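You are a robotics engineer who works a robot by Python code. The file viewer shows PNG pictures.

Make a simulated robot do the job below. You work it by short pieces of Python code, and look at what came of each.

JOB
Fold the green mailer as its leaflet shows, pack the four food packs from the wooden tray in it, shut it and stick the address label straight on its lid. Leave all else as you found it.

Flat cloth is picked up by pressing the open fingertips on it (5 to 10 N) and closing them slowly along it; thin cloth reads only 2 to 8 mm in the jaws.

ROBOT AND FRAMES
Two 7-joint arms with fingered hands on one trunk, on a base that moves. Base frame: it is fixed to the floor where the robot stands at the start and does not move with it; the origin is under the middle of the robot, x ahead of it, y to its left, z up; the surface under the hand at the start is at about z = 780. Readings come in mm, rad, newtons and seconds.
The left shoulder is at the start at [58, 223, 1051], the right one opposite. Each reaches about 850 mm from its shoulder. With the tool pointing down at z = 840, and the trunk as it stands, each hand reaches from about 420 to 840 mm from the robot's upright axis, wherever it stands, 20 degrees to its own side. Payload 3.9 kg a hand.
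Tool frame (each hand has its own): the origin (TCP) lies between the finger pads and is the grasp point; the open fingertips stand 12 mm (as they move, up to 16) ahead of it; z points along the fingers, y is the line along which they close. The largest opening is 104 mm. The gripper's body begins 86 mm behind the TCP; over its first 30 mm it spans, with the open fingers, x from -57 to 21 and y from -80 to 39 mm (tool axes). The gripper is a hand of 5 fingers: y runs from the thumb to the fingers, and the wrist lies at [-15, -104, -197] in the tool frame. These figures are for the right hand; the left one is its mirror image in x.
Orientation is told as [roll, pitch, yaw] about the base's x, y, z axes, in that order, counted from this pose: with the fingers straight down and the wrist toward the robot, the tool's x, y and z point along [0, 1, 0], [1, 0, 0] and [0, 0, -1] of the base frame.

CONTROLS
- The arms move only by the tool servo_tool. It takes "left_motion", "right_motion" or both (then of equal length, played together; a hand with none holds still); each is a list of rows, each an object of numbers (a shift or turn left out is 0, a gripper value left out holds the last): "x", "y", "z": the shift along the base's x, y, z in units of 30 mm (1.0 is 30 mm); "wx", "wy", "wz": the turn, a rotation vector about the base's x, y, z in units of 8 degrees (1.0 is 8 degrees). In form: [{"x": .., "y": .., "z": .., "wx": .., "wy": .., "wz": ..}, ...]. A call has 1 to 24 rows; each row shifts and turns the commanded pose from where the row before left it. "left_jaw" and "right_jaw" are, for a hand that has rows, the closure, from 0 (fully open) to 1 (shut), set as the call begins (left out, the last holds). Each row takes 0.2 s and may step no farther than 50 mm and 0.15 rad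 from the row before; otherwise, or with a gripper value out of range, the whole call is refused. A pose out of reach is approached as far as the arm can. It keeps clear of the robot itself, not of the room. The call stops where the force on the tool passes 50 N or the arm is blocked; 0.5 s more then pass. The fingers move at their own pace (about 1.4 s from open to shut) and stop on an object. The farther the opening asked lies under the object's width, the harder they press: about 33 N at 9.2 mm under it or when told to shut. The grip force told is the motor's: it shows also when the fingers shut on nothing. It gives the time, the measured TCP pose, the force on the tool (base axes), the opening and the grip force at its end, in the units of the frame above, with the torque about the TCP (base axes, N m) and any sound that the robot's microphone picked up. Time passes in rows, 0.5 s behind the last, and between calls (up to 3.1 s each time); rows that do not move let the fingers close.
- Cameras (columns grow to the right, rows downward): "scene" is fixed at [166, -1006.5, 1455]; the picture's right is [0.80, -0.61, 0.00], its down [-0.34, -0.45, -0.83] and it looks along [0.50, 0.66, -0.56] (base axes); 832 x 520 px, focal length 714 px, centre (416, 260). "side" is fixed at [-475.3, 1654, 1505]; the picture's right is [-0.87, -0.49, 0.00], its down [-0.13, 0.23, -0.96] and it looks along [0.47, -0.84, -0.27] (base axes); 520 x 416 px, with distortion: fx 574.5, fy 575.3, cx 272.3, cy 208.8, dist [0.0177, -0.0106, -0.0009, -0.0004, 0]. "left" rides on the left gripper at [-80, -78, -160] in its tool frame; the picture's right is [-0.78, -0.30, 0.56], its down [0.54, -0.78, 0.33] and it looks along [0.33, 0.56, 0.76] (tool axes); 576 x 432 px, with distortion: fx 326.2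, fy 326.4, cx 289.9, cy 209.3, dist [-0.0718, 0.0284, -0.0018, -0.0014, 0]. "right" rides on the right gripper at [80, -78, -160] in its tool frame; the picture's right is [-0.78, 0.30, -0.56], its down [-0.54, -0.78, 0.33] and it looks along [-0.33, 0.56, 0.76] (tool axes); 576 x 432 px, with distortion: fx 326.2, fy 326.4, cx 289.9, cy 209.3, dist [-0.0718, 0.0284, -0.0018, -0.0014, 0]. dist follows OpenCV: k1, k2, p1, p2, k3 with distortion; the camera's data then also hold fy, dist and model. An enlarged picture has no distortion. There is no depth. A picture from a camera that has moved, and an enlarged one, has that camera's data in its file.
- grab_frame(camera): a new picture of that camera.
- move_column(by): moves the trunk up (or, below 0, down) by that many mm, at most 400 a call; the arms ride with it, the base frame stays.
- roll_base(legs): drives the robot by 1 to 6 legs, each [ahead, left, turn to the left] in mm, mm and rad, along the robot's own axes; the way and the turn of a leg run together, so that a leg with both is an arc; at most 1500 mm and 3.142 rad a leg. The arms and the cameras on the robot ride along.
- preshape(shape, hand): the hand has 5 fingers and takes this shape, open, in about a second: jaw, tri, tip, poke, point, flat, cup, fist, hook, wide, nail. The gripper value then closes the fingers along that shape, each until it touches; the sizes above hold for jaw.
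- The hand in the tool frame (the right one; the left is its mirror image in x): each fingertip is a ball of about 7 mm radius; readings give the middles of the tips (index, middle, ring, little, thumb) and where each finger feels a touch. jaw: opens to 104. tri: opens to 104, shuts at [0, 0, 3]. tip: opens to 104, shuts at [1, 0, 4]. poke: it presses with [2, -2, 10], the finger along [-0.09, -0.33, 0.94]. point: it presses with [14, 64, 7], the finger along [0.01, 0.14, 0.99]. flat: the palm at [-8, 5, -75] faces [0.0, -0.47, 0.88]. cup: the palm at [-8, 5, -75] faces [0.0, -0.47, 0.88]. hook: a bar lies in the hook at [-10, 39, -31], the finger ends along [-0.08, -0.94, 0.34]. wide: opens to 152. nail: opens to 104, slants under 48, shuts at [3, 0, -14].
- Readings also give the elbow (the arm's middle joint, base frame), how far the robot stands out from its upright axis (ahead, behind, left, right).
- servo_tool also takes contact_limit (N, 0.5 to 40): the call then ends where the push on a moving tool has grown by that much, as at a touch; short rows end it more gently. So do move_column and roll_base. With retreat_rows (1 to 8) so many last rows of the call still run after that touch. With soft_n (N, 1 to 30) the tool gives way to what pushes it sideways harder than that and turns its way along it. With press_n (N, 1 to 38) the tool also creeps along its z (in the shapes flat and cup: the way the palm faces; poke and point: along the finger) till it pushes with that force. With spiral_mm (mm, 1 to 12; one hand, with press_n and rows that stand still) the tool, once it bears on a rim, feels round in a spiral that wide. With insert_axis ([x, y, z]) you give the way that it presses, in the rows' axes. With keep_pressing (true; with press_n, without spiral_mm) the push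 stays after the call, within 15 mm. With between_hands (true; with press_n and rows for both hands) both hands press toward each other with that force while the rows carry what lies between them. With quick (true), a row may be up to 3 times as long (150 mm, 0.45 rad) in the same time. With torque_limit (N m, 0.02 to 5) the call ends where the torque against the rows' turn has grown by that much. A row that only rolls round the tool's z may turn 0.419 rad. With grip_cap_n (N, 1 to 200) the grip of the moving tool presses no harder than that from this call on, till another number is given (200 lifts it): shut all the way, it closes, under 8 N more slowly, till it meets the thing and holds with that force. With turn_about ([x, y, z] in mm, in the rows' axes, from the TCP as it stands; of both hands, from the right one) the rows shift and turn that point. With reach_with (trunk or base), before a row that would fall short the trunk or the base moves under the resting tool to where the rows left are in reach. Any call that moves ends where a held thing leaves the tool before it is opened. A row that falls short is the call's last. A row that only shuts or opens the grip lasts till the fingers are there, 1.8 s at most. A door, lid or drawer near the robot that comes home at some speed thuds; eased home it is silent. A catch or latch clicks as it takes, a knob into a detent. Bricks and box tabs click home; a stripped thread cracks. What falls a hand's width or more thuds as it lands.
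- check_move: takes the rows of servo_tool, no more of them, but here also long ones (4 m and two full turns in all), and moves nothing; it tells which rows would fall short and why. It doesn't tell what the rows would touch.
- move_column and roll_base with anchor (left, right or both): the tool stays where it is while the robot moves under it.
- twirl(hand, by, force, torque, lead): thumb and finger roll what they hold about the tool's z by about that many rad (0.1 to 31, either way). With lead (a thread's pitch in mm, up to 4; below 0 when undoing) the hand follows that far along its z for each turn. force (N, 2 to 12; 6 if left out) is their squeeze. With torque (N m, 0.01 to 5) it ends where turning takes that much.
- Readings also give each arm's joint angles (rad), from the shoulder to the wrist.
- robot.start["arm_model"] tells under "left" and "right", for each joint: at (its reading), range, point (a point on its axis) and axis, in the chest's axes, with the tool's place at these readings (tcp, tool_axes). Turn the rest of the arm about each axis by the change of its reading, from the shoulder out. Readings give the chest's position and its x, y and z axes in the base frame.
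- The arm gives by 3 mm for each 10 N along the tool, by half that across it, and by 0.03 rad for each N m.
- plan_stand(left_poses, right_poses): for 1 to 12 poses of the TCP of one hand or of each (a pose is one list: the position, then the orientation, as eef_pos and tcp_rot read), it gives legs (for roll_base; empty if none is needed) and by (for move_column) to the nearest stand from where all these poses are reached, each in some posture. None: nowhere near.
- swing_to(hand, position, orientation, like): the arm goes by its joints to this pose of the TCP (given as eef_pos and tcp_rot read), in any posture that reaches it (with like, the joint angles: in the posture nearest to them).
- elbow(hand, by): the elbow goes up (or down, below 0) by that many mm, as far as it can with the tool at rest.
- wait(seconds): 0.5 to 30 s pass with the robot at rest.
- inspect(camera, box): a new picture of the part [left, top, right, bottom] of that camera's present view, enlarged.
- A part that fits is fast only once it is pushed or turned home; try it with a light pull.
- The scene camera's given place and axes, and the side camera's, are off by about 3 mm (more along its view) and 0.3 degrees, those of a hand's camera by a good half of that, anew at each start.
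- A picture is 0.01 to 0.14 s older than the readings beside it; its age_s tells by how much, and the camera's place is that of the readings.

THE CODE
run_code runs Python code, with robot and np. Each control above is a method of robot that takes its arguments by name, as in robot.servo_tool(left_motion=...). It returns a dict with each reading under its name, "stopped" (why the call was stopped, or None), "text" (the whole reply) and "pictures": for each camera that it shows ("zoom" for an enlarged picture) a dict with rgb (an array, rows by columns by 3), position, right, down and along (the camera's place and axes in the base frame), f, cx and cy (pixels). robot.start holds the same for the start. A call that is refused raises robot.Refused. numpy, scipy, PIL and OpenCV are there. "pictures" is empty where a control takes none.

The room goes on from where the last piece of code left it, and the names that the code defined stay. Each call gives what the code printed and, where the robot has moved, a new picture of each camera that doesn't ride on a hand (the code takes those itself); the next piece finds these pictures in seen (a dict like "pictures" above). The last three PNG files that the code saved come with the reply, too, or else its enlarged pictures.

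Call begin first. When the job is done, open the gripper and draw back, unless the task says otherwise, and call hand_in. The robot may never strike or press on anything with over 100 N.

Request:
begin()

```text
The code runs in /workdir/runs/start0.
time_s: 0.0
left_eef_pos: [505.7, -6.0, 1020.8]
left_tcp_rot: [0.001, 0.001, 0.0]
left_wrist_force: [0.0, 0.3, -0.3]
left_ft_torque: [0.01, -0.02, 0.02]
left_width: 103.4
left_finger_force: 0.0
left_shape: jaw
left_fingertips: [[-6.5, 57.7, 3.0], [11.6, 59.2, 3.5], [28.0, 59.5, -0.1], [42.8, 57.6, -18.9], [0.4, -59.7, 2.0]]
left_joint angles: [1.859, 0.253, -1.166, 1.749, 1.094, -1.883, 1.316]
left_elbow: [378.8, 288.4, 1096.9]
right_eef_pos: [419.3, -392.9, 1075.2]
right_tcp_rot: [0.002, 0.0, 0.0]
right_wrist_force: [0.1, -0.4, -1.1]
right_ft_torque: [0.0, -0.02, -0.01]
right_width: 103.5
right_finger_force: 0.2
right_shape: jaw
right_fingertips: [[6.0, 57.5, 2.6], [-11.3, 59.2, 4.2], [-27.8, 58.2, -0.1], [-43.2, 57.3, -19.5], [0.6, -59.0, 1.3]]
right_joint angles: [0.384, 1.97, 0.26, 1.958, 1.845, -1.26, 0.48]
right_elbow: [47.9, -524.1, 1183.5]
trunk travel left (down, up): [-175.0, 216.0]
robot x, y, heading: [-4.0, -3.9, 0.002]
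stands out: [580.0, 424.0, 351.0, 602.0]
chest position: [19.7, -1.5, 1056.4]
chest axes: [[0.9858, 0.0003, -0.1678], [0.0, 1.0, 0.0018], [0.1678, -0.0018, 0.9858]]
at 0 s; pictures: scene, side
```

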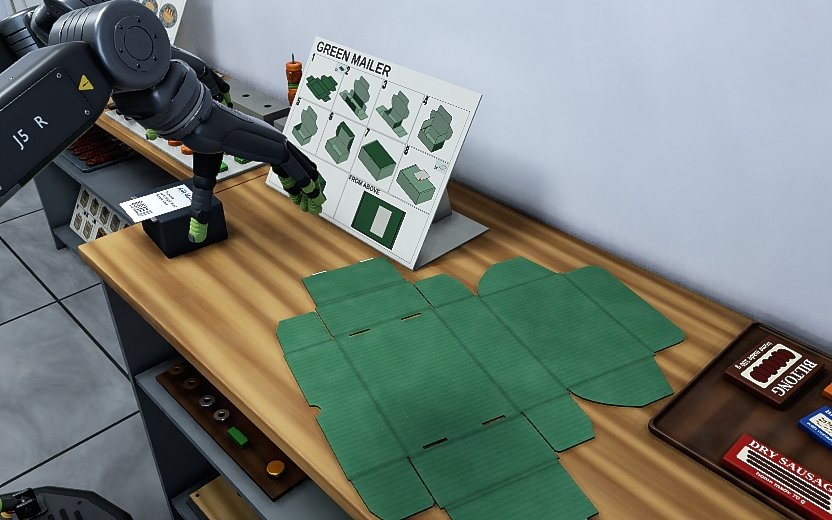

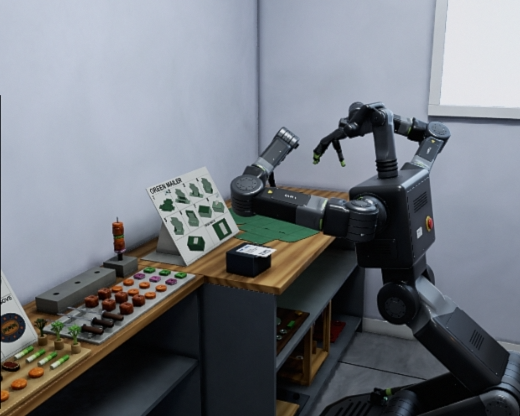

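```python
from PIL import Image
import json
def save(p,name,scale=1):
    im=Image.fromarray(p['rgb'])
    if scale!=1: im=im.resize((int(im.width*scale),int(im.height*scale)),Image.LANCZOS)
    im.save(name)
r=robot.inspect(camera='scene',box=[260,30,500,270])
print(r['text']); save(r['pictures']['zoom'],'leaf.png')
L=robot.grab_frame(camera='left'); R=robot.grab_frame(camera='right')
print(L['text']);print(R['text'])
save(L['pictures']['left'],'l.png',1.5);save(R['pictures']['right'],'r.png',1.5)
print({k:v for k,v in R['pictures']['right'].items() if k!='rgb'})
print(robot.start.keys()); print(robot.start['arm_model'])
```

```text
2.17 times; it has an f, cx and cy of its own
taken
taken
{'position': array([ 342.1, -314.2, 1234.4]), 'right': array([ 0.2971, -0.7767,  0.5553]), 'down': array([-0.7768, -0.5348, -0.3325]), 'along': array([ 0.5552, -0.3326, -0.7623]), 'f': 326.2, 'cx': 289.9, 'cy': 209.3, 'fy': 326.4, 'dist': array([-0.0718,  0.0284, -0.0018, -0.0014,  0.    ]), 'model': 'radial', 'age_s': 0.033}
dict_keys(['stopped', 'text', 'time_s', 'left_eef_pos', 'left_tcp_rot', 'left_wrist_force', 'left_ft_torque', 'left_width', 'left_finger_force', 'left_shape', 'left_fingertips', 'left_joint angles', 'left_elbow', 'right_eef_pos', 'right_tcp_rot', 'right_wrist_force', 'right_ft_torque', 'right_width', 'right_finger_force', 'right_shape', 'right_fingertips', 'right_joint angles', 'right_elbow', 'trunk travel left (down, up)', 'robot x, y, heading', 'stands out', 'chest position', 'chest axes', 'pictures', 'arm_model'])
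{'left': {'at': [1.85947, 0.25377, -1.16658, 1.74917, 1.0938, -1.88304, 1.31511], 'range': [[-1.15192, 2.96706], [-0.40143, 2.56563], [-2.56563, 2.56563], [0.03491, 2.51327], [-2.86234, 2.86234], [-2.00713, 2.00713], [-3.00197, 3.00197]], 'point': [[38.6, 155.4, 0.2], [38.6, 224.9, 0.1], [129.8, 249.6, 27.2], [344.7, 289.5, 99.5], [357.7, 202.3, 144.1], [345.8, 13.1, 223.9], [385.8, 13.1, 186.2]], 'axis': [[-0.0003, -1.0, 0.0018], [-0.286, 0.0018, 0.9582], [-0.9276, -0.2513, -0.2764], [0.3574, -0.3823, -0.8521], [0.0579, 0.9197, -0.3884], [-0.6639, -0.2551, -0.703], [-0.7273, 0.0016, 0.6863]], 'slides': [False, False, False, False, False, False, False], 'tcp': [481.9, -2.3, 47.1], 'tool_axes': [[-0.0004, 1.0, -0.0028], [0.9858, 0.0009, 0.1678], [0.1678, -0.0026, -0.9858]]}, 'right': {'at': [0.38397, 1.97048, 0.2604, 1.95756, 1.84429, -1.25995, 0.48031], 'range': [[-1.15192, 2.96706], [-0.40143, 2.56563], [-2.56563, 2.56563], [0.03491, 2.51327], [-2.86234, 2.86234], [-2.00713, 2.00713], [-3.00197, 3.00197]], 'point': [[38.5, -151.7, 0.7], [38.5, -221.2, 0.8], [24.1, -311.6, 36.4], [6.6, -520.7, 131.1], [87.6, -494.4, 181.3], [252.5, -403.8, 264.2], [292.5, -403.9, 226.4]], 'axis': [[-0.0003, -1.0, 0.0018], [-0.9267, -0.0004, -0.3758], [-0.1465, -0.9205, 0.3622], [-0.573, 0.3774, 0.7275], [0.8021, 0.4406, 0.4032], [0.3169, -0.8862, 0.3381], [0.7273, -0.0018, -0.6863]], 'slides': [False, False, False, False, False, False, False], 'tcp': [388.6, -389.2, 87.2], 'tool_axes': [[0.0002, 1.0, -0.0023], [0.9858, 0.0001, 0.1678], [0.1678, -0.0023, -0.9858]]}}
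at 0 s; pictures: leaf.png, l.png, r.png
```

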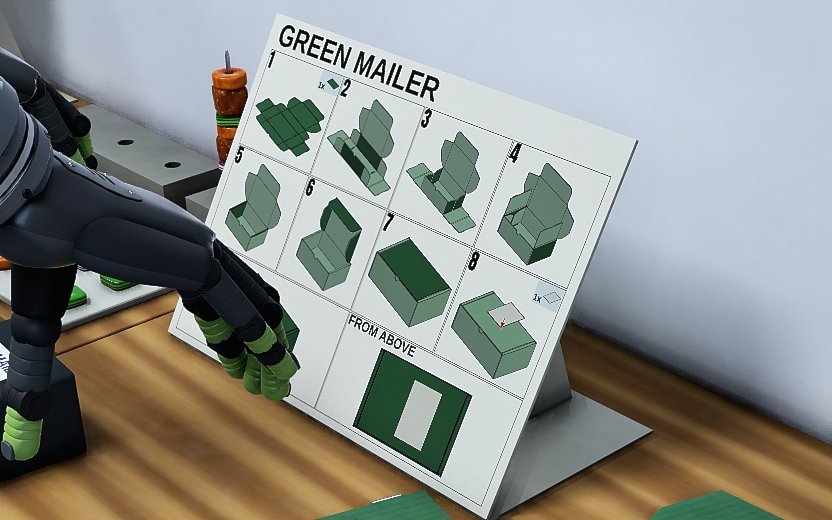

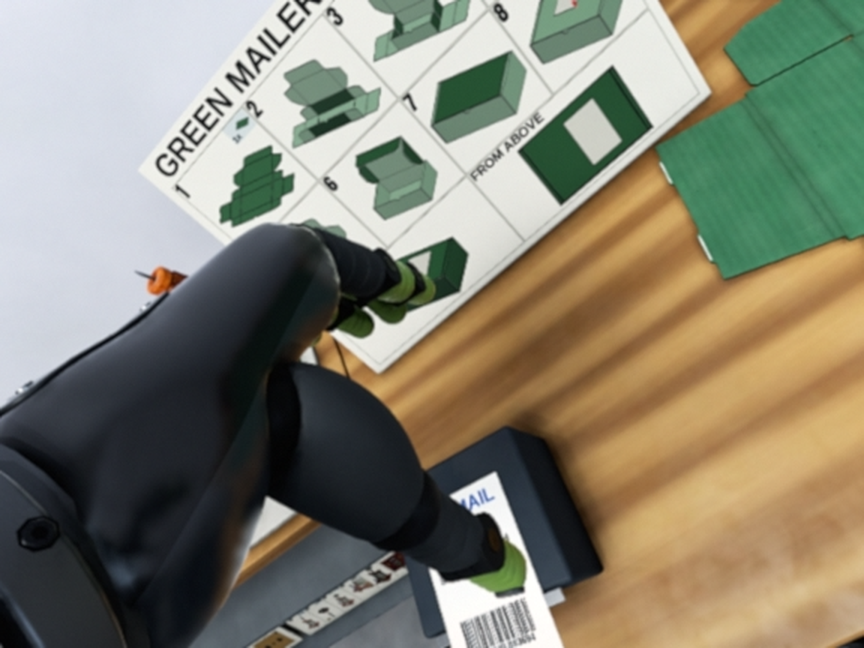

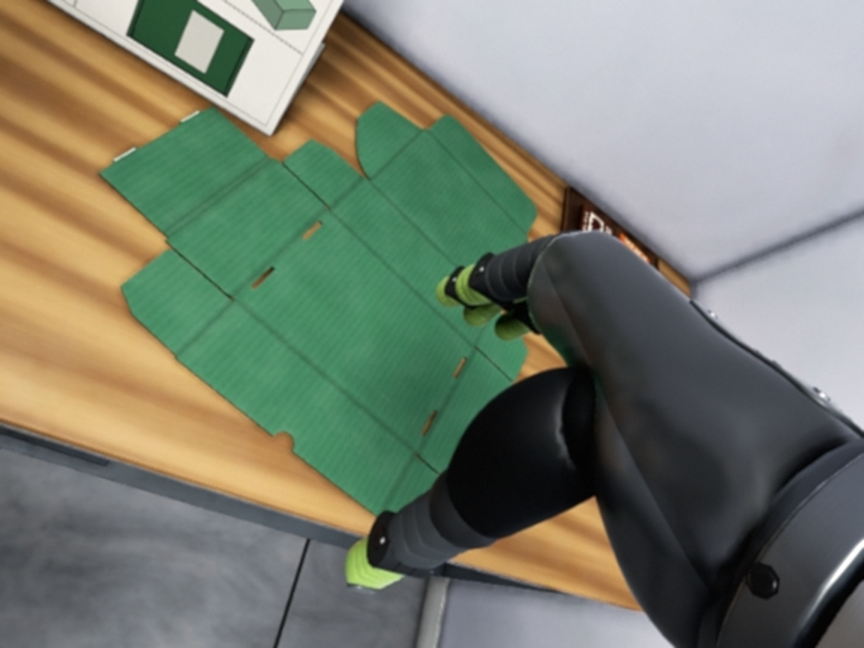

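```python
for i,b in enumerate([[300,50,400,130],[370,70,480,165],[285,95,395,185]]):
    r=robot.inspect(camera='scene',box=b)
    print(r['text']); save(r['pictures']['zoom'],f'leaf{i}.png',1.3)
```

```text
6.50 times; it has an f, cx and cy of its own
5.47 times; it has an f, cx and cy of its own
5.78 times; it has an f, cx and cy of its own
at 0 s; pictures: leaf0.png, leaf1.png, leaf2.png
```

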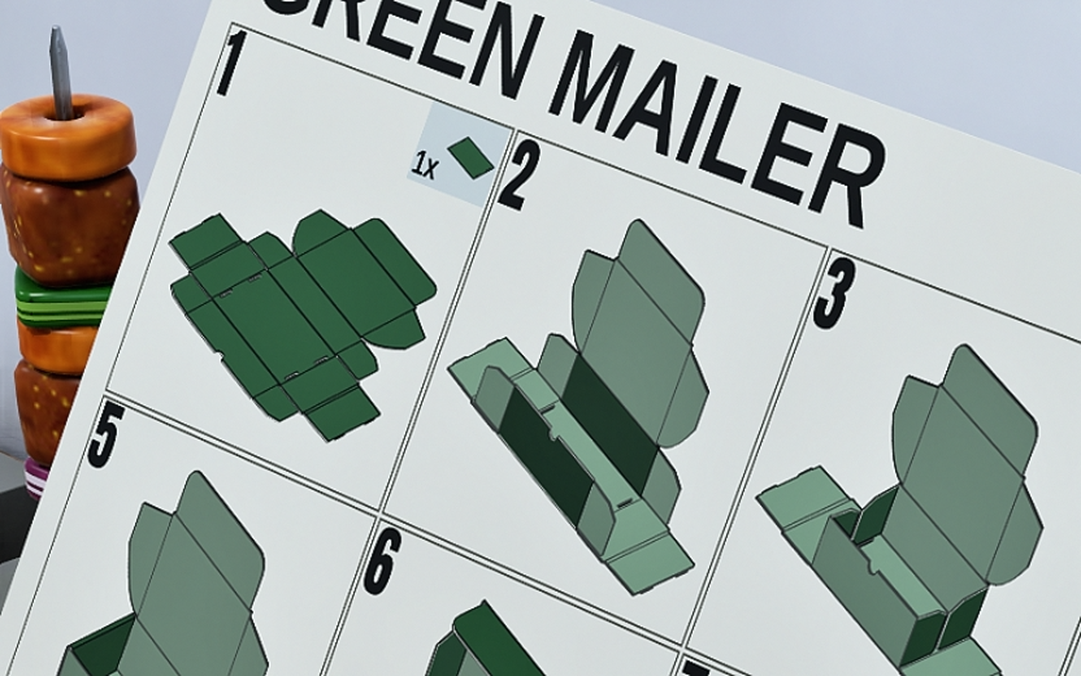

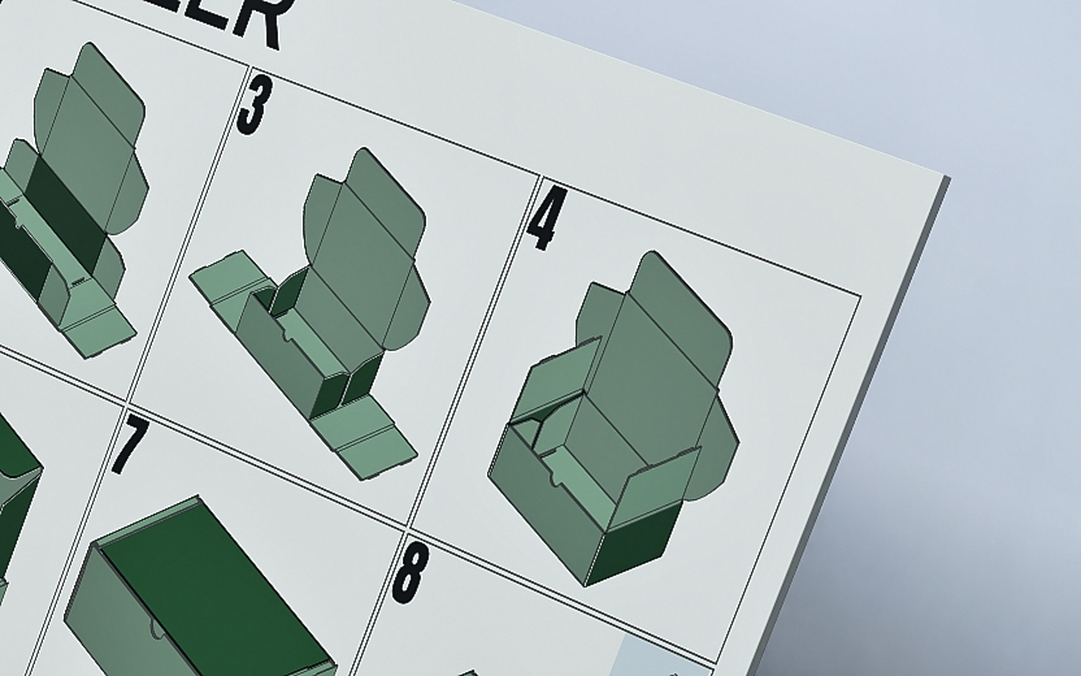

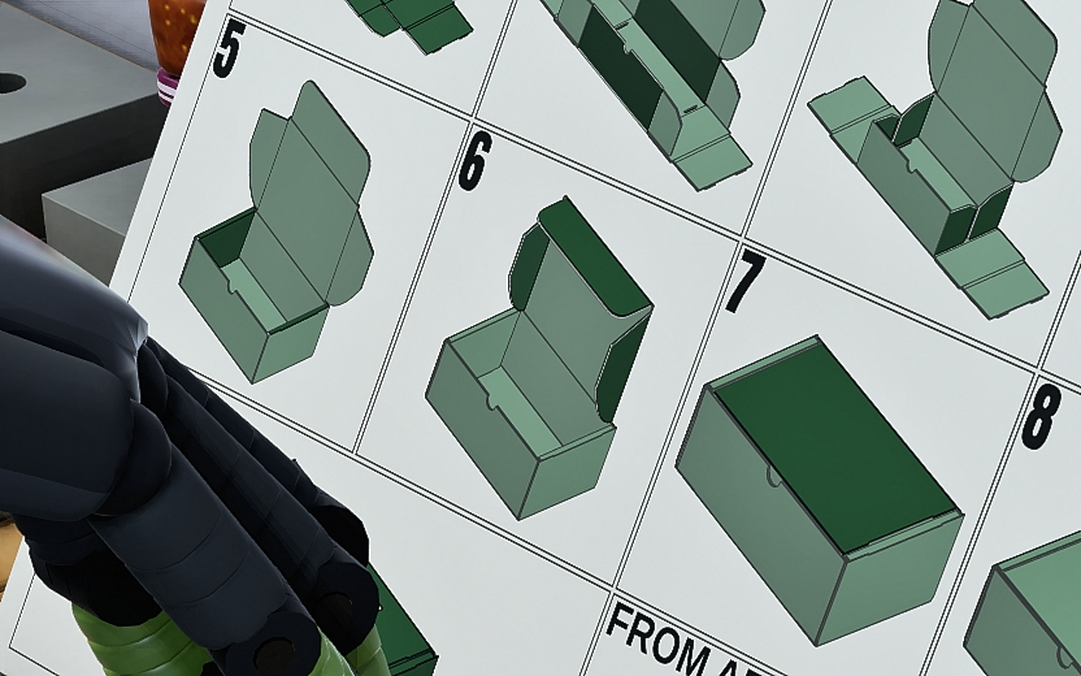

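```python
for i,b in enumerate([[330,140,460,260],[100,160,250,270],[630,300,832,520]]):
    r=robot.inspect(camera='scene',box=b)
    print(r['text']); save(r['pictures']['zoom'],f'leaf{i}.png',1.3)
```

```text
4.33 times; it has an f, cx and cy of its own
4.73 times; it has an f, cx and cy of its own
2.36 times; it has an f, cx and cy of its own
at 0 s; pictures: leaf0.png, leaf1.png, leaf2.png
```

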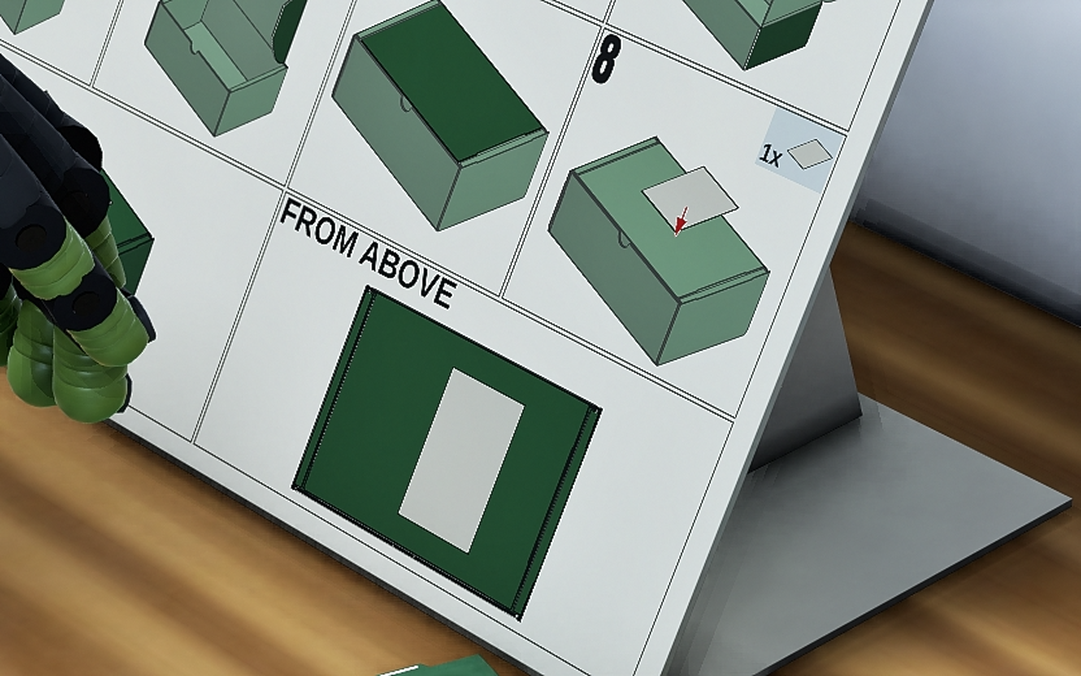

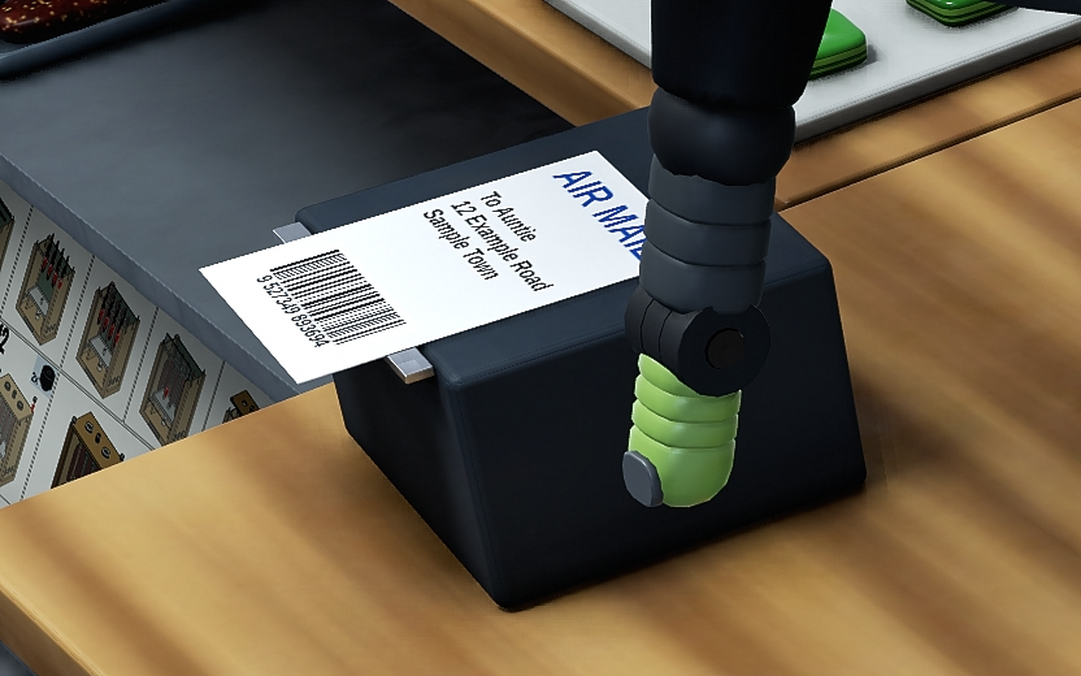

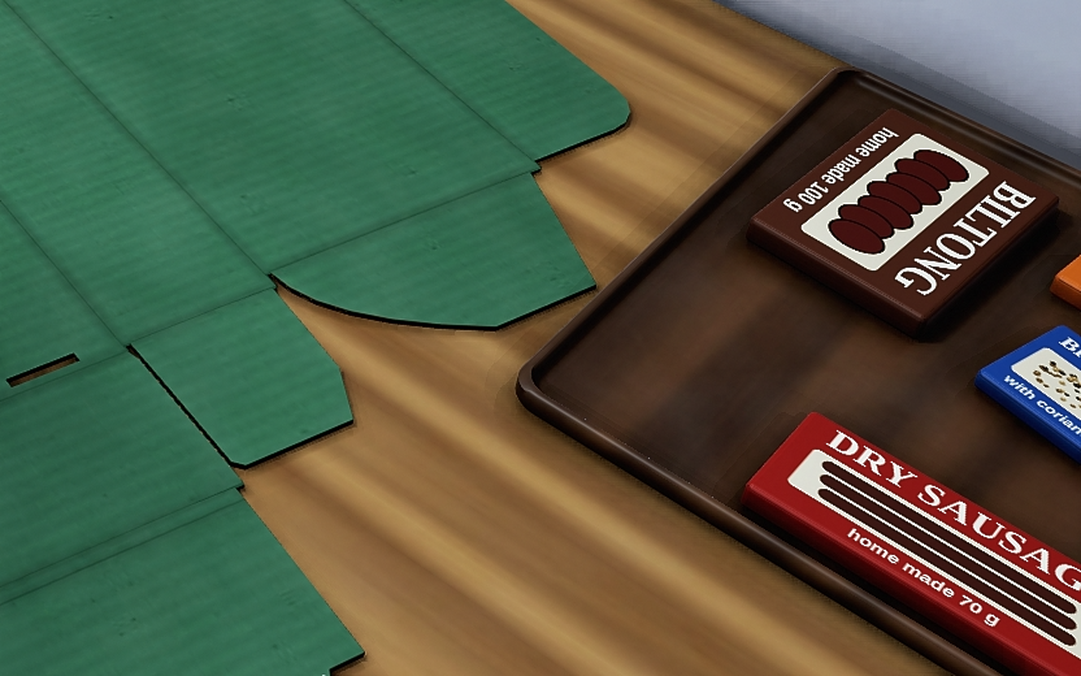

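```python
import cv2
from PIL import ImageDraw
from scipy.spatial.transform import Rotation as Rot
np.set_printoptions(precision=1,suppress=True,linewidth=160)
def K_of(p):
    return np.array([[p['f'],0,p['cx']],[0,p.get('fy',p['f']),p['cy']],[0,0,1.0]])
def Rc(p): return np.array([p['right'],p['down'],p['along']],float)
def proj(p,P):
    P=np.atleast_2d(np.asarray(P,float)); c=(P-p['position'])@Rc(p).T
    x=c[:,0]/c[:,2]; y=c[:,1]/c[:,2]
    d=p.get('dist')
    if d is not None:
        k1,k2,p1,p2,k3=d; r2=x*x+y*y; f=1+k1*r2+k2*r2*r2+k3*r2**3
        x,y=x*f+2*p1*x*y+p2*(r2+2*x*x), y*f+p1*(r2+2*y*y)+2*p2*x*y
    uv=np.stack([x*p['f']+p['cx'],y*p.get('fy',p['f'])+p['cy']],1)
    uv[c[:,2]<=1]=-1e4
    return uv
def ray(p,u,v):
    d=p.get('dist')
    if d is not None:
        xy=cv2.undistortPoints(np.array([[[u,v]]],float),K_of(p),np.array(d,float))[0,0]
    else: xy=[(u-p['cx'])/p['f'],(v-p['cy'])/p.get('fy',p['f'])]
    r=np.array([xy[0],xy[1],1])@Rc(p); return r/np.linalg.norm(r)
def onz(p,u,v,z):
    r=ray(p,u,v); return p['position']+r*(z-p['position'][2])/r[2]
def onplane(p,u,v,P0,n):
    r=ray(p,u,v); n=np.array(n,float); return p['position']+r*((np.array(P0)-p['position'])@n)/(r@n)
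def tri(obs):
    A=np.zeros((3,3));b=np.zeros(3)
    for p,u,v in obs:
        r=ray(p,u,v);M=np.eye(3)-np.outer(r,r);A+=M;b+=M@p['position']
    X=np.linalg.solve(A,b)
    return X,[float(np.linalg.norm(np.cross(X-p['position'],ray(p,u,v)))) for p,u,v in obs]
def ortho(p,xr,yr,z,s=1.5,grid=50,name=None):
    # up = +x, right = -y
    xs=np.arange(xr[1],xr[0],-1/s); ys=np.arange(yr[1],yr[0],-1/s)
    Y,X=np.meshgrid(ys,xs)
    uv=proj(p,np.stack([X.ravel(),Y.ravel(),np.full(X.size,z)],1)).astype(np.float32)
    im=cv2.remap(p['rgb'],uv[:,0].reshape(X.shape),uv[:,1].reshape(X.shape),cv2.INTER_CUBIC)
    im=Image.fromarray(im); d=ImageDraw.Draw(im,'RGBA')
    if grid:
        for x in np.arange(np.ceil(xr[0]/grid)*grid,xr[1],grid):
            r=(xr[1]-x)*s; d.line([(0,r),(im.width,r)],fill=(255,255,255,70)); d.text((2,r-10),str(int(x)),fill=(255,255,0))
        for y in np.arange(np.ceil(yr[0]/grid)*grid,yr[1],grid):
            c=(yr[1]-y)*s; d.line([(c,0),(c,im.height)],fill=(255,255,255,70)); d.text((c+2,2),str(int(y)),fill=(255,255,0))
    if name: im.save(name)
    return im
S=robot.grab_frame(camera='scene')['pictures']['scene']
ortho(S,(250,950),(-900,150),780,s=1.3,name='o1.png')
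ortho(R['pictures']['right'],(250,950),(-900,150),780,s=1.3,name='o2.png')
```

```text
at 0 s; pictures: o1.png, o2.png
```

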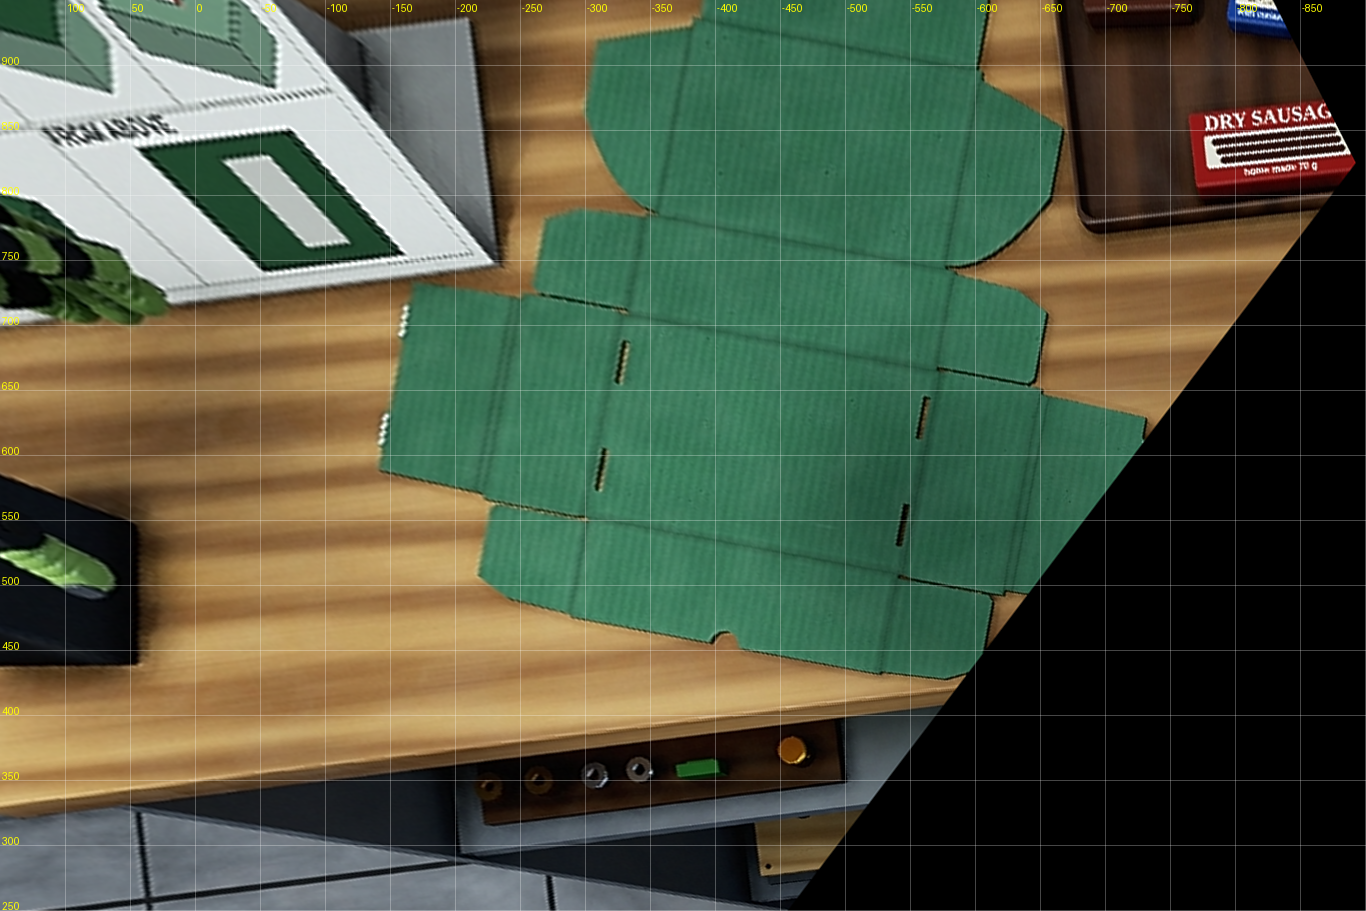

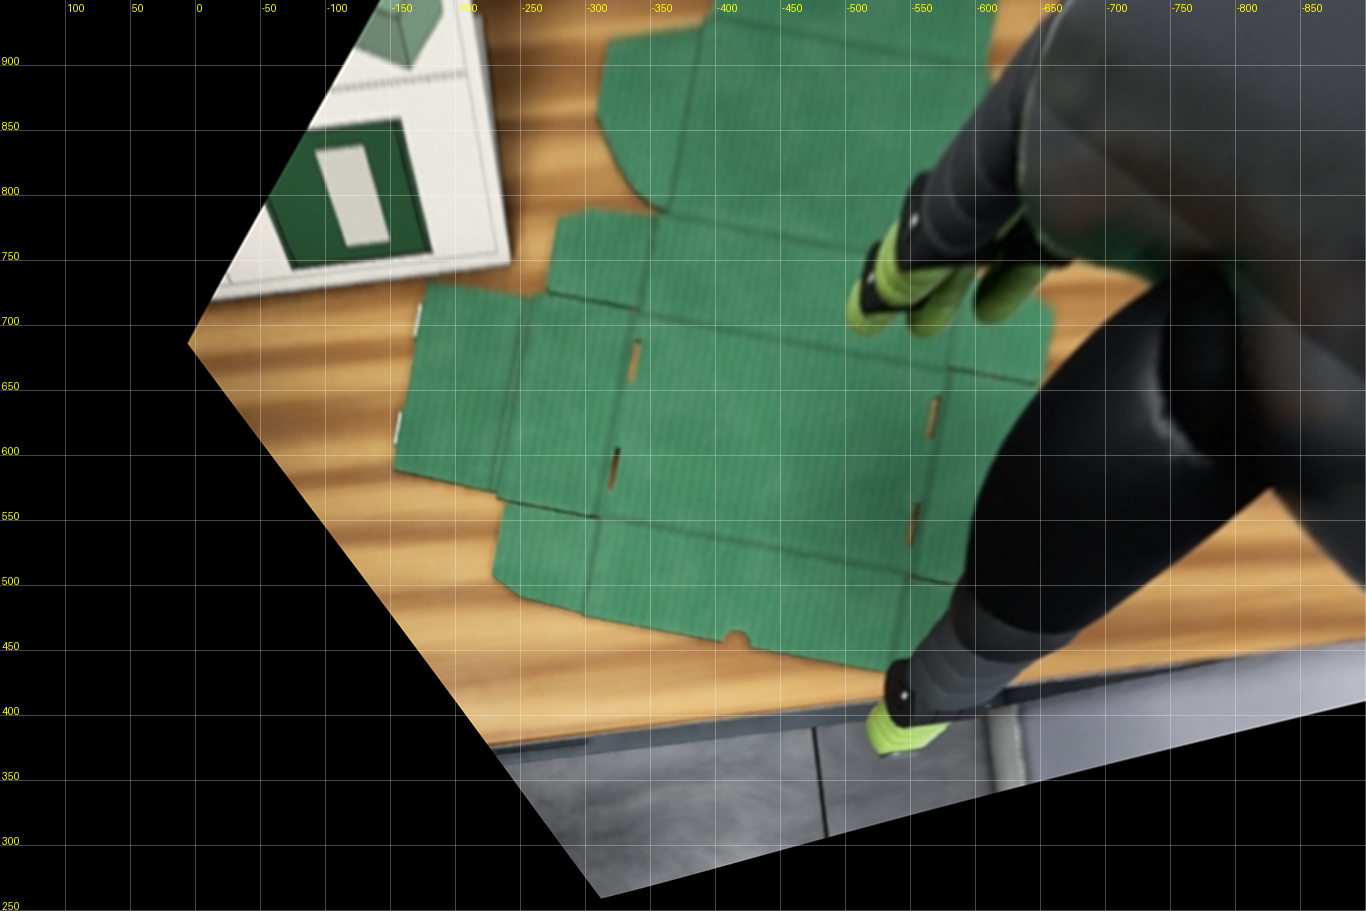

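```python
Rp=R['pictures']['right']; Lp=L['pictures']['left']
print('table corner',onz(Rp,692/1.5,292/1.5,780), onz(Rp,345/1.5,12/1.5,780), onz(Rp,640/1.5,607/1.5,780),onz(Rp,0,418/1.5,780))
D=robot.grab_frame(camera='side')['pictures']['side']
print('floor line', onz(D,365,332,0), onz(D,410,342,0), onz(D,519,355,0))
print('table corners', onz(D,281,288,780), onz(D,336,236,780),onz(D,345,193,780))
r=robot.inspect(camera='side',box=[260,230,520,416]); save(r['pictures']['zoom'],'a.png',2)
r=robot.inspect(camera='side',box=[200,180,350,290]); save(r['pictures']['zoom'],'b.png',2)
r=robot.inspect(camera='scene',box=[260,240,460,365]); save(r['pictures']['zoom'],'c.png',1.3)
```

```text
table corner [ 1100.3 -1047.6   780. ] [1026.6 -210.4  780. ] [ 468.2 -941.2  780. ] [ 378.2 -224.6  780. ]
floor line [  493.2 -1122.2     0. ] [  243.2 -1133.      0. ] [ -281.6 -1273.3     0. ]
table corners [327.8 167.3 780. ] [ 385.6 -407.5  780. ] [  633.4 -1105.2   780. ]
at 0 s; pictures: a.png, b.png, c.png
```

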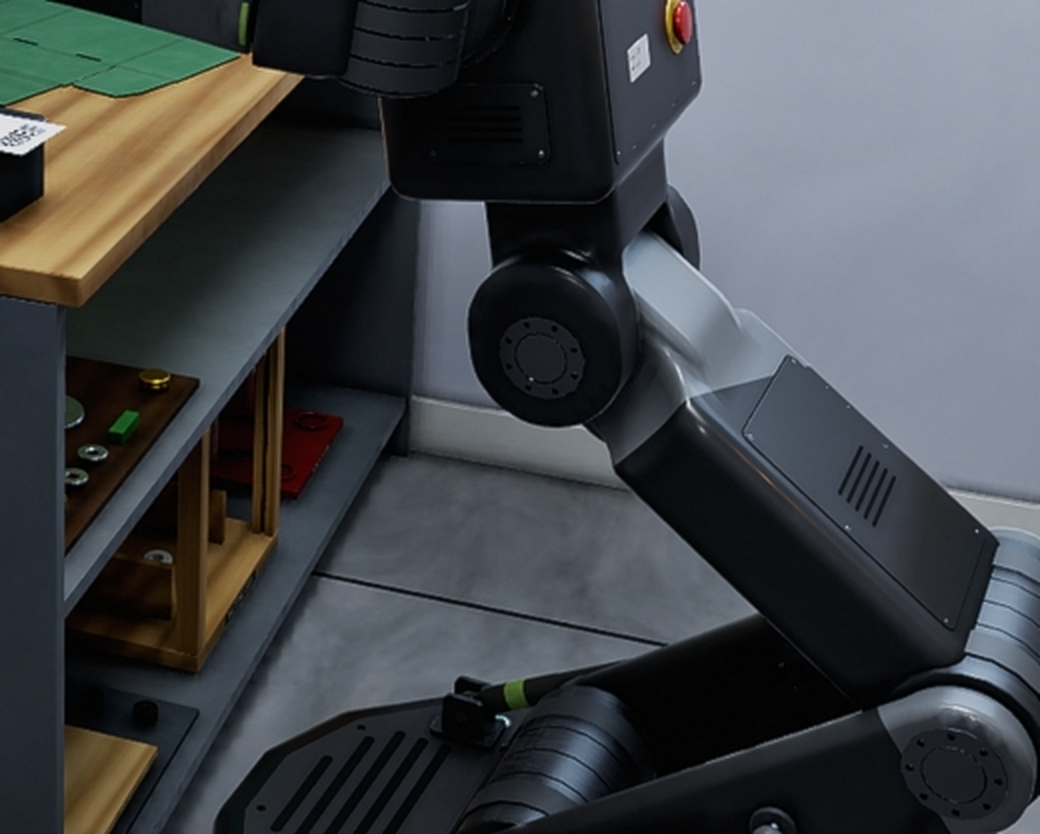

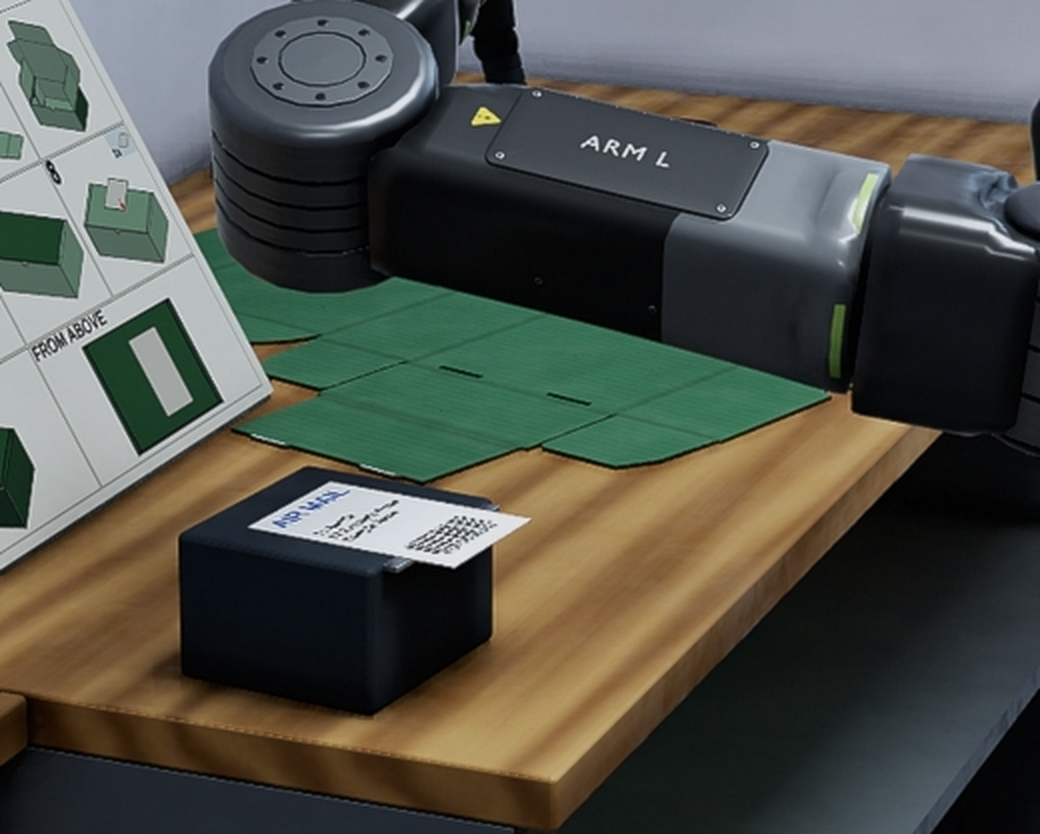

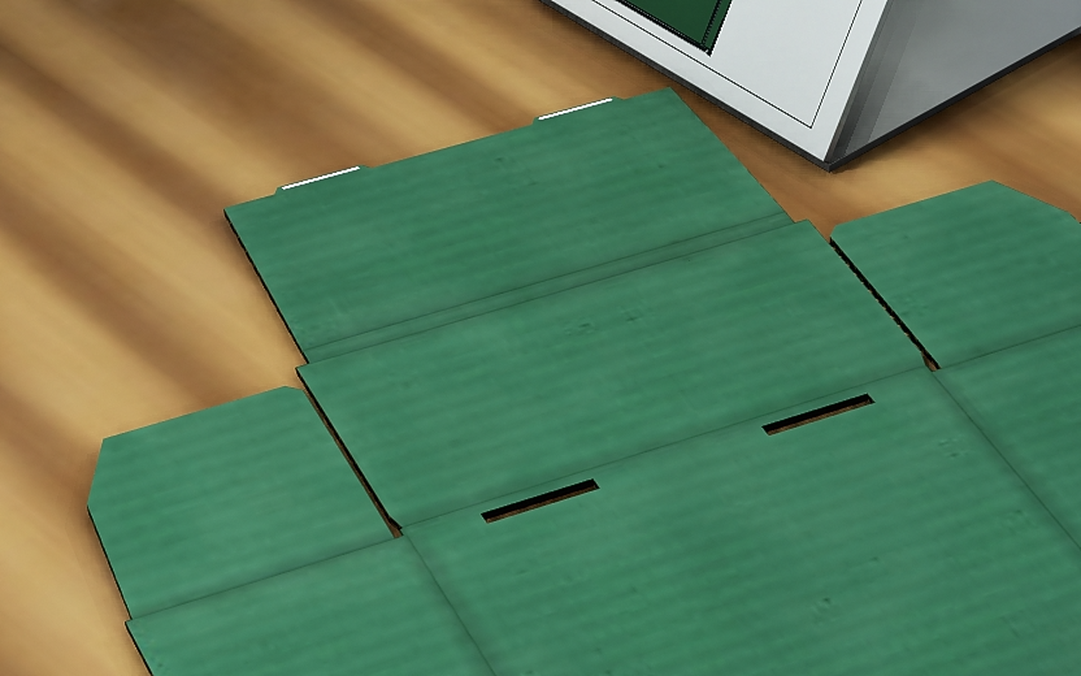

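```python
print(tri([(S,27,499),(D,260+470/4,230+710/4)]))
for z in (150,200,250,300):
    print(z,[onz(D,260+u/4,230+v/4,z)[:2] for u,v in [(215,833),(265,755),(350,712),(430,703)]],[onz(S,u,v,z)[:2] for u,v in [(45,487),(100,493),(140,519)]])
r=robot.inspect(camera='scene',box=[0,400,200,520]); save(r['pictures']['zoom'],'a.png',1)
R0=np.array([[0,1,0],[1,0,0],[0,0,-1]],float).T
def Rt(rpy): return Rot.from_euler('xyz',rpy).as_matrix()@R0
def rpy_of(Rm): return Rot.from_matrix(Rm@R0.T).as_euler('xyz')
ST=dict(robot.start)
def upd(r):
    for k,v in r.items():
        if k not in('pictures',): ST[k]=v
    return r
def pose(h): return np.array(ST[h+'_eef_pos'],float),Rt(ST[h+'_tcp_rot'])
def tips(h):
    p,Rm=pose(h); return p+np.array(ST[h+'_fingertips'])@Rm.T
print(tips('left'),tips('right'))
```

```text
(array([ 68.9,  55.7, 381.6]), [39.768525584708996, 39.76852558470897])
150 [array([270.6,  18.2]), array([ 277.9, -108.6]), array([ 233.1, -212.2]), array([ 169.8, -264.9])] [array([134. , 311.6]), array([226.1, 221.5]), array([272.9, 102.5])]
200 [array([243.1,  78.6]), array([250.1, -43.6]), array([ 207. , -143.3]), array([ 146. , -194.1])] [array([135.2, 261.1]), array([223.8, 174.4]), array([268.8,  60. ])]
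250 [array([215.5, 139. ]), array([222.3,  21.5]), array([180.8, -74.5]), array([ 122.2, -123.3])] [array([136.4, 210.6]), array([221.5, 127.4]), array([264.7,  17.5])]
300 [array([188. , 199.3]), array([194.5,  86.5]), array([154.7,  -5.6]), array([ 98.4, -52.5])] [array([137.7, 160.1]), array([219.2,  80.3]), array([260.6, -25. ])]
[[ 563.4  -12.5 1017.7]
 [ 564.9    5.6 1017.3]
 [ 565.2   22.  1020.9]
 [ 563.3   36.8 1039.7]
 [ 446.    -5.6 1018.9]] [[ 476.8 -386.9 1072.6]
 [ 478.5 -404.2 1071. ]
 [ 477.5 -420.7 1075.2]
 [ 476.6 -436.1 1094.6]
 [ 360.3 -392.3 1073.9]]
at 0 s; pictures: a.png
```

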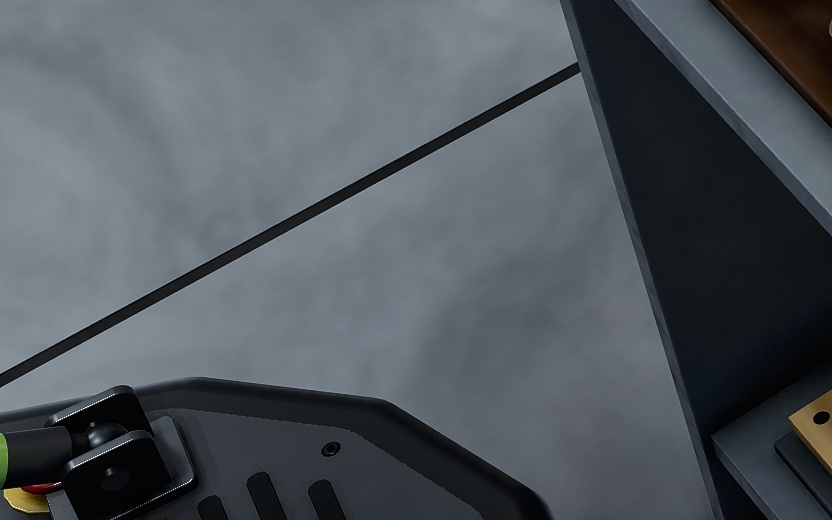

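```python
def brief(r=None):
    r=r or ST
    s=''
    for h in('left','right'):
        s+=f"{h[0].upper()} p={np.array(r[h+'_eef_pos'])} rpy={np.degrees(r[h+'_tcp_rot'])} F={np.array(r[h+'_wrist_force'])} w={r[h+'_width']} g={r[h+'_finger_force']} elb={np.array(r[h+'_elbow']).round()}\n"
    s+=f"t={r['time_s']} stopped={r.get('stopped')}"
    print(s)
r=upd(robot.roll_base(legs=[[20,-350,0],[0,0,-0.12]]))
print(r['text'])
```

```text
time_s: 3.5
left_eef_pos: [519.0, -418.2, 1021.0]
left_tcp_rot: [0.001, 0.002, -0.12]
left_wrist_force: [0.8, 0.4, -0.1]
left_ft_torque: [0.0, -0.01, 0.03]
left_width: 103.4
left_finger_force: 0.0
left_shape: jaw
left_fingertips: [[-6.5, 57.7, 3.0], [11.6, 59.2, 3.5], [28.0, 59.5, -0.1], [42.8, 57.6, -18.9], [0.4, -59.7, 2.0]]
left_joint angles: [1.861, 0.253, -1.166, 1.749, 1.094, -1.885, 1.314]
left_elbow: [426.6, -109.6, 1097.3]
right_eef_pos: [388.0, -792.4, 1074.7]
right_tcp_rot: [0.004, 0.001, -0.121]
right_wrist_force: [0.0, -0.7, -0.1]
right_ft_torque: [0.01, -0.01, 0.02]
right_width: 103.5
right_finger_force: 0.1
right_shape: jaw
right_fingertips: [[6.0, 57.5, 2.6], [-11.3, 59.2, 4.2], [-27.8, 58.2, -0.1], [-43.2, 57.3, -19.5], [0.6, -59.0, 1.3]]
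right_joint angles: [0.384, 1.97, 0.26, 1.955, 1.847, -1.26, 0.478]
right_elbow: [5.6, -872.9, 1182.0]
trunk travel left (down, up): [-175.0, 216.0]
robot x, y, heading: [18.9, -352.6, -0.121]
stands out: [580.0, 424.0, 350.0, 602.0]
chest position: [38.7, -355.0, 1055.7]
chest axes: [[0.9788, -0.1179, -0.1677], [0.12, 0.9928, 0.0022], [0.1662, -0.0223, 0.9858]]
at 3 s; pictures: scene, side
```

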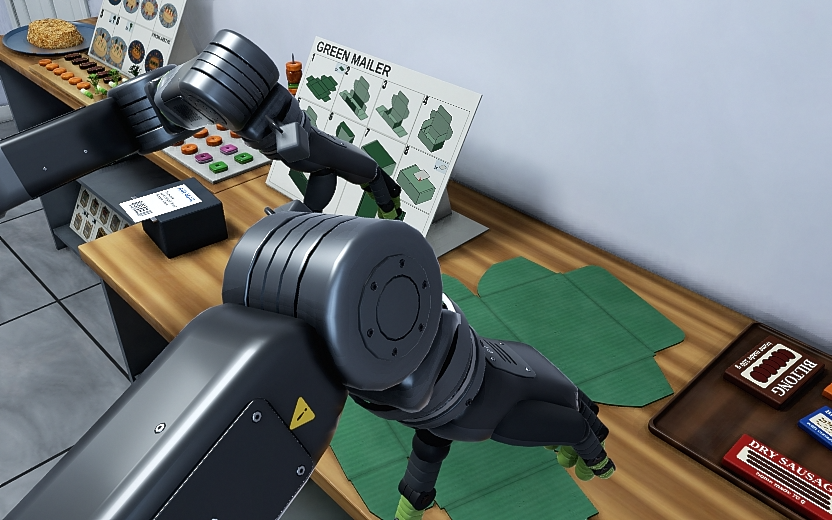

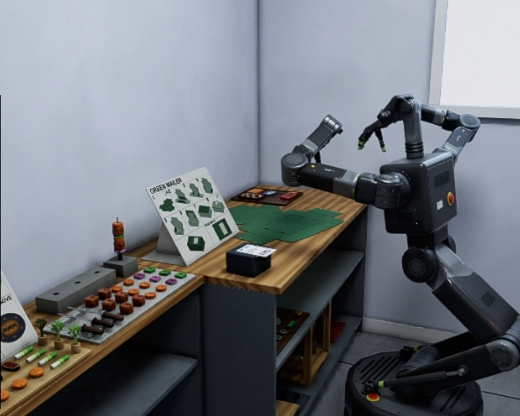

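```python
def cam(c): return robot.grab_frame(camera=c)['pictures'][c]
def zoom(c,box,name=None,scale=1):
    p=robot.inspect(camera=c,box=[int(b) for b in box])['pictures']['zoom']
    if name: save(p,name,scale)
    return p
Lp1=cam('left');Rp1=cam('right')
im=Image.new('RGB',(1152,432)); im.paste(Image.fromarray(Lp1['rgb']),(0,0)); im.paste(Image.fromarray(Rp1['rgb']),(576,0)); im.save('lr.png')
r=upd(robot.preshape(shape='nail',hand='right')); print(r['right_fingertips'],r['right_width'])
r=upd(robot.servo_tool(right_motion=[{}]*5,right_jaw=0.6)); print(r['text']); print(r['pictures'].keys())
zoom('scene',[380,340,660,520],'a.png',1.3)
save(cam('right'),'r.png',1.5)
```

```text
[[0.1, 58.3, 2.0], [-8.2, -4.4, -44.5], [-24.8, -6.9, -52.6], [-35.7, -9.6, -55.1], [0.6, -59.0, 1.3]] 98.4
time_s: 7.2
left_eef_pos: [520.6, -417.2, 1022.0]
left_tcp_rot: [0.001, 0.002, -0.12]
left_wrist_force: [1.0, -0.3, -0.1]
left_mean force: [-0.04, 0.19, -0.04]
left_ft_torque: [-0.01, 0.0, -0.02]
left_width: 103.4
left_finger_force: 0.0
left_shape: jaw
left_fingertips: [[-6.5, 57.7, 3.0], [11.6, 59.2, 3.5], [28.0, 59.5, -0.1], [42.8, 57.6, -18.9], [0.4, -59.7, 2.0]]
left_joint angles: [1.861, 0.253, -1.166, 1.749, 1.094, -1.885, 1.314]
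left_elbow: [426.6, -109.6, 1097.3]
right_eef_pos: [386.9, -791.2, 1077.3]
right_tcp_rot: [0.002, 0.001, -0.121]
right_wrist_force: [0.2, -0.2, -0.3]
right_mean force: [-0.02, 0.07, 0.08]
right_ft_torque: [-0.02, 0.0, -0.02]
right_width: 42.0
right_finger_force: 0.1
right_shape: nail
right_fingertips: [[1.7, 28.1, -13.7], [-8.3, -4.3, -46.3], [-24.8, -6.9, -54.8], [-35.9, -8.2, -63.0], [1.4, -28.1, -14.7]]
right_joint angles: [0.384, 1.974, 0.264, 1.957, 1.85, -1.262, 0.482]
right_elbow: [4.7, -874.9, 1184.3]
right joints allow a turn about the tool's z of: [2.269, -2.269]
trunk travel left (down, up): [-175.0, 216.0]
robot x, y, heading: [18.9, -352.6, -0.121]
stands out: [580.0, 424.0, 351.0, 601.0]
chest position: [38.8, -354.6, 1055.7]
chest axes: [[0.9787, -0.118, -0.1678], [0.12, 0.9928, 0.0017], [0.1664, -0.0218, 0.9858]]
dict_keys([])
at 7 s; pictures: scene, side, lr.png, a.png, r.png
```

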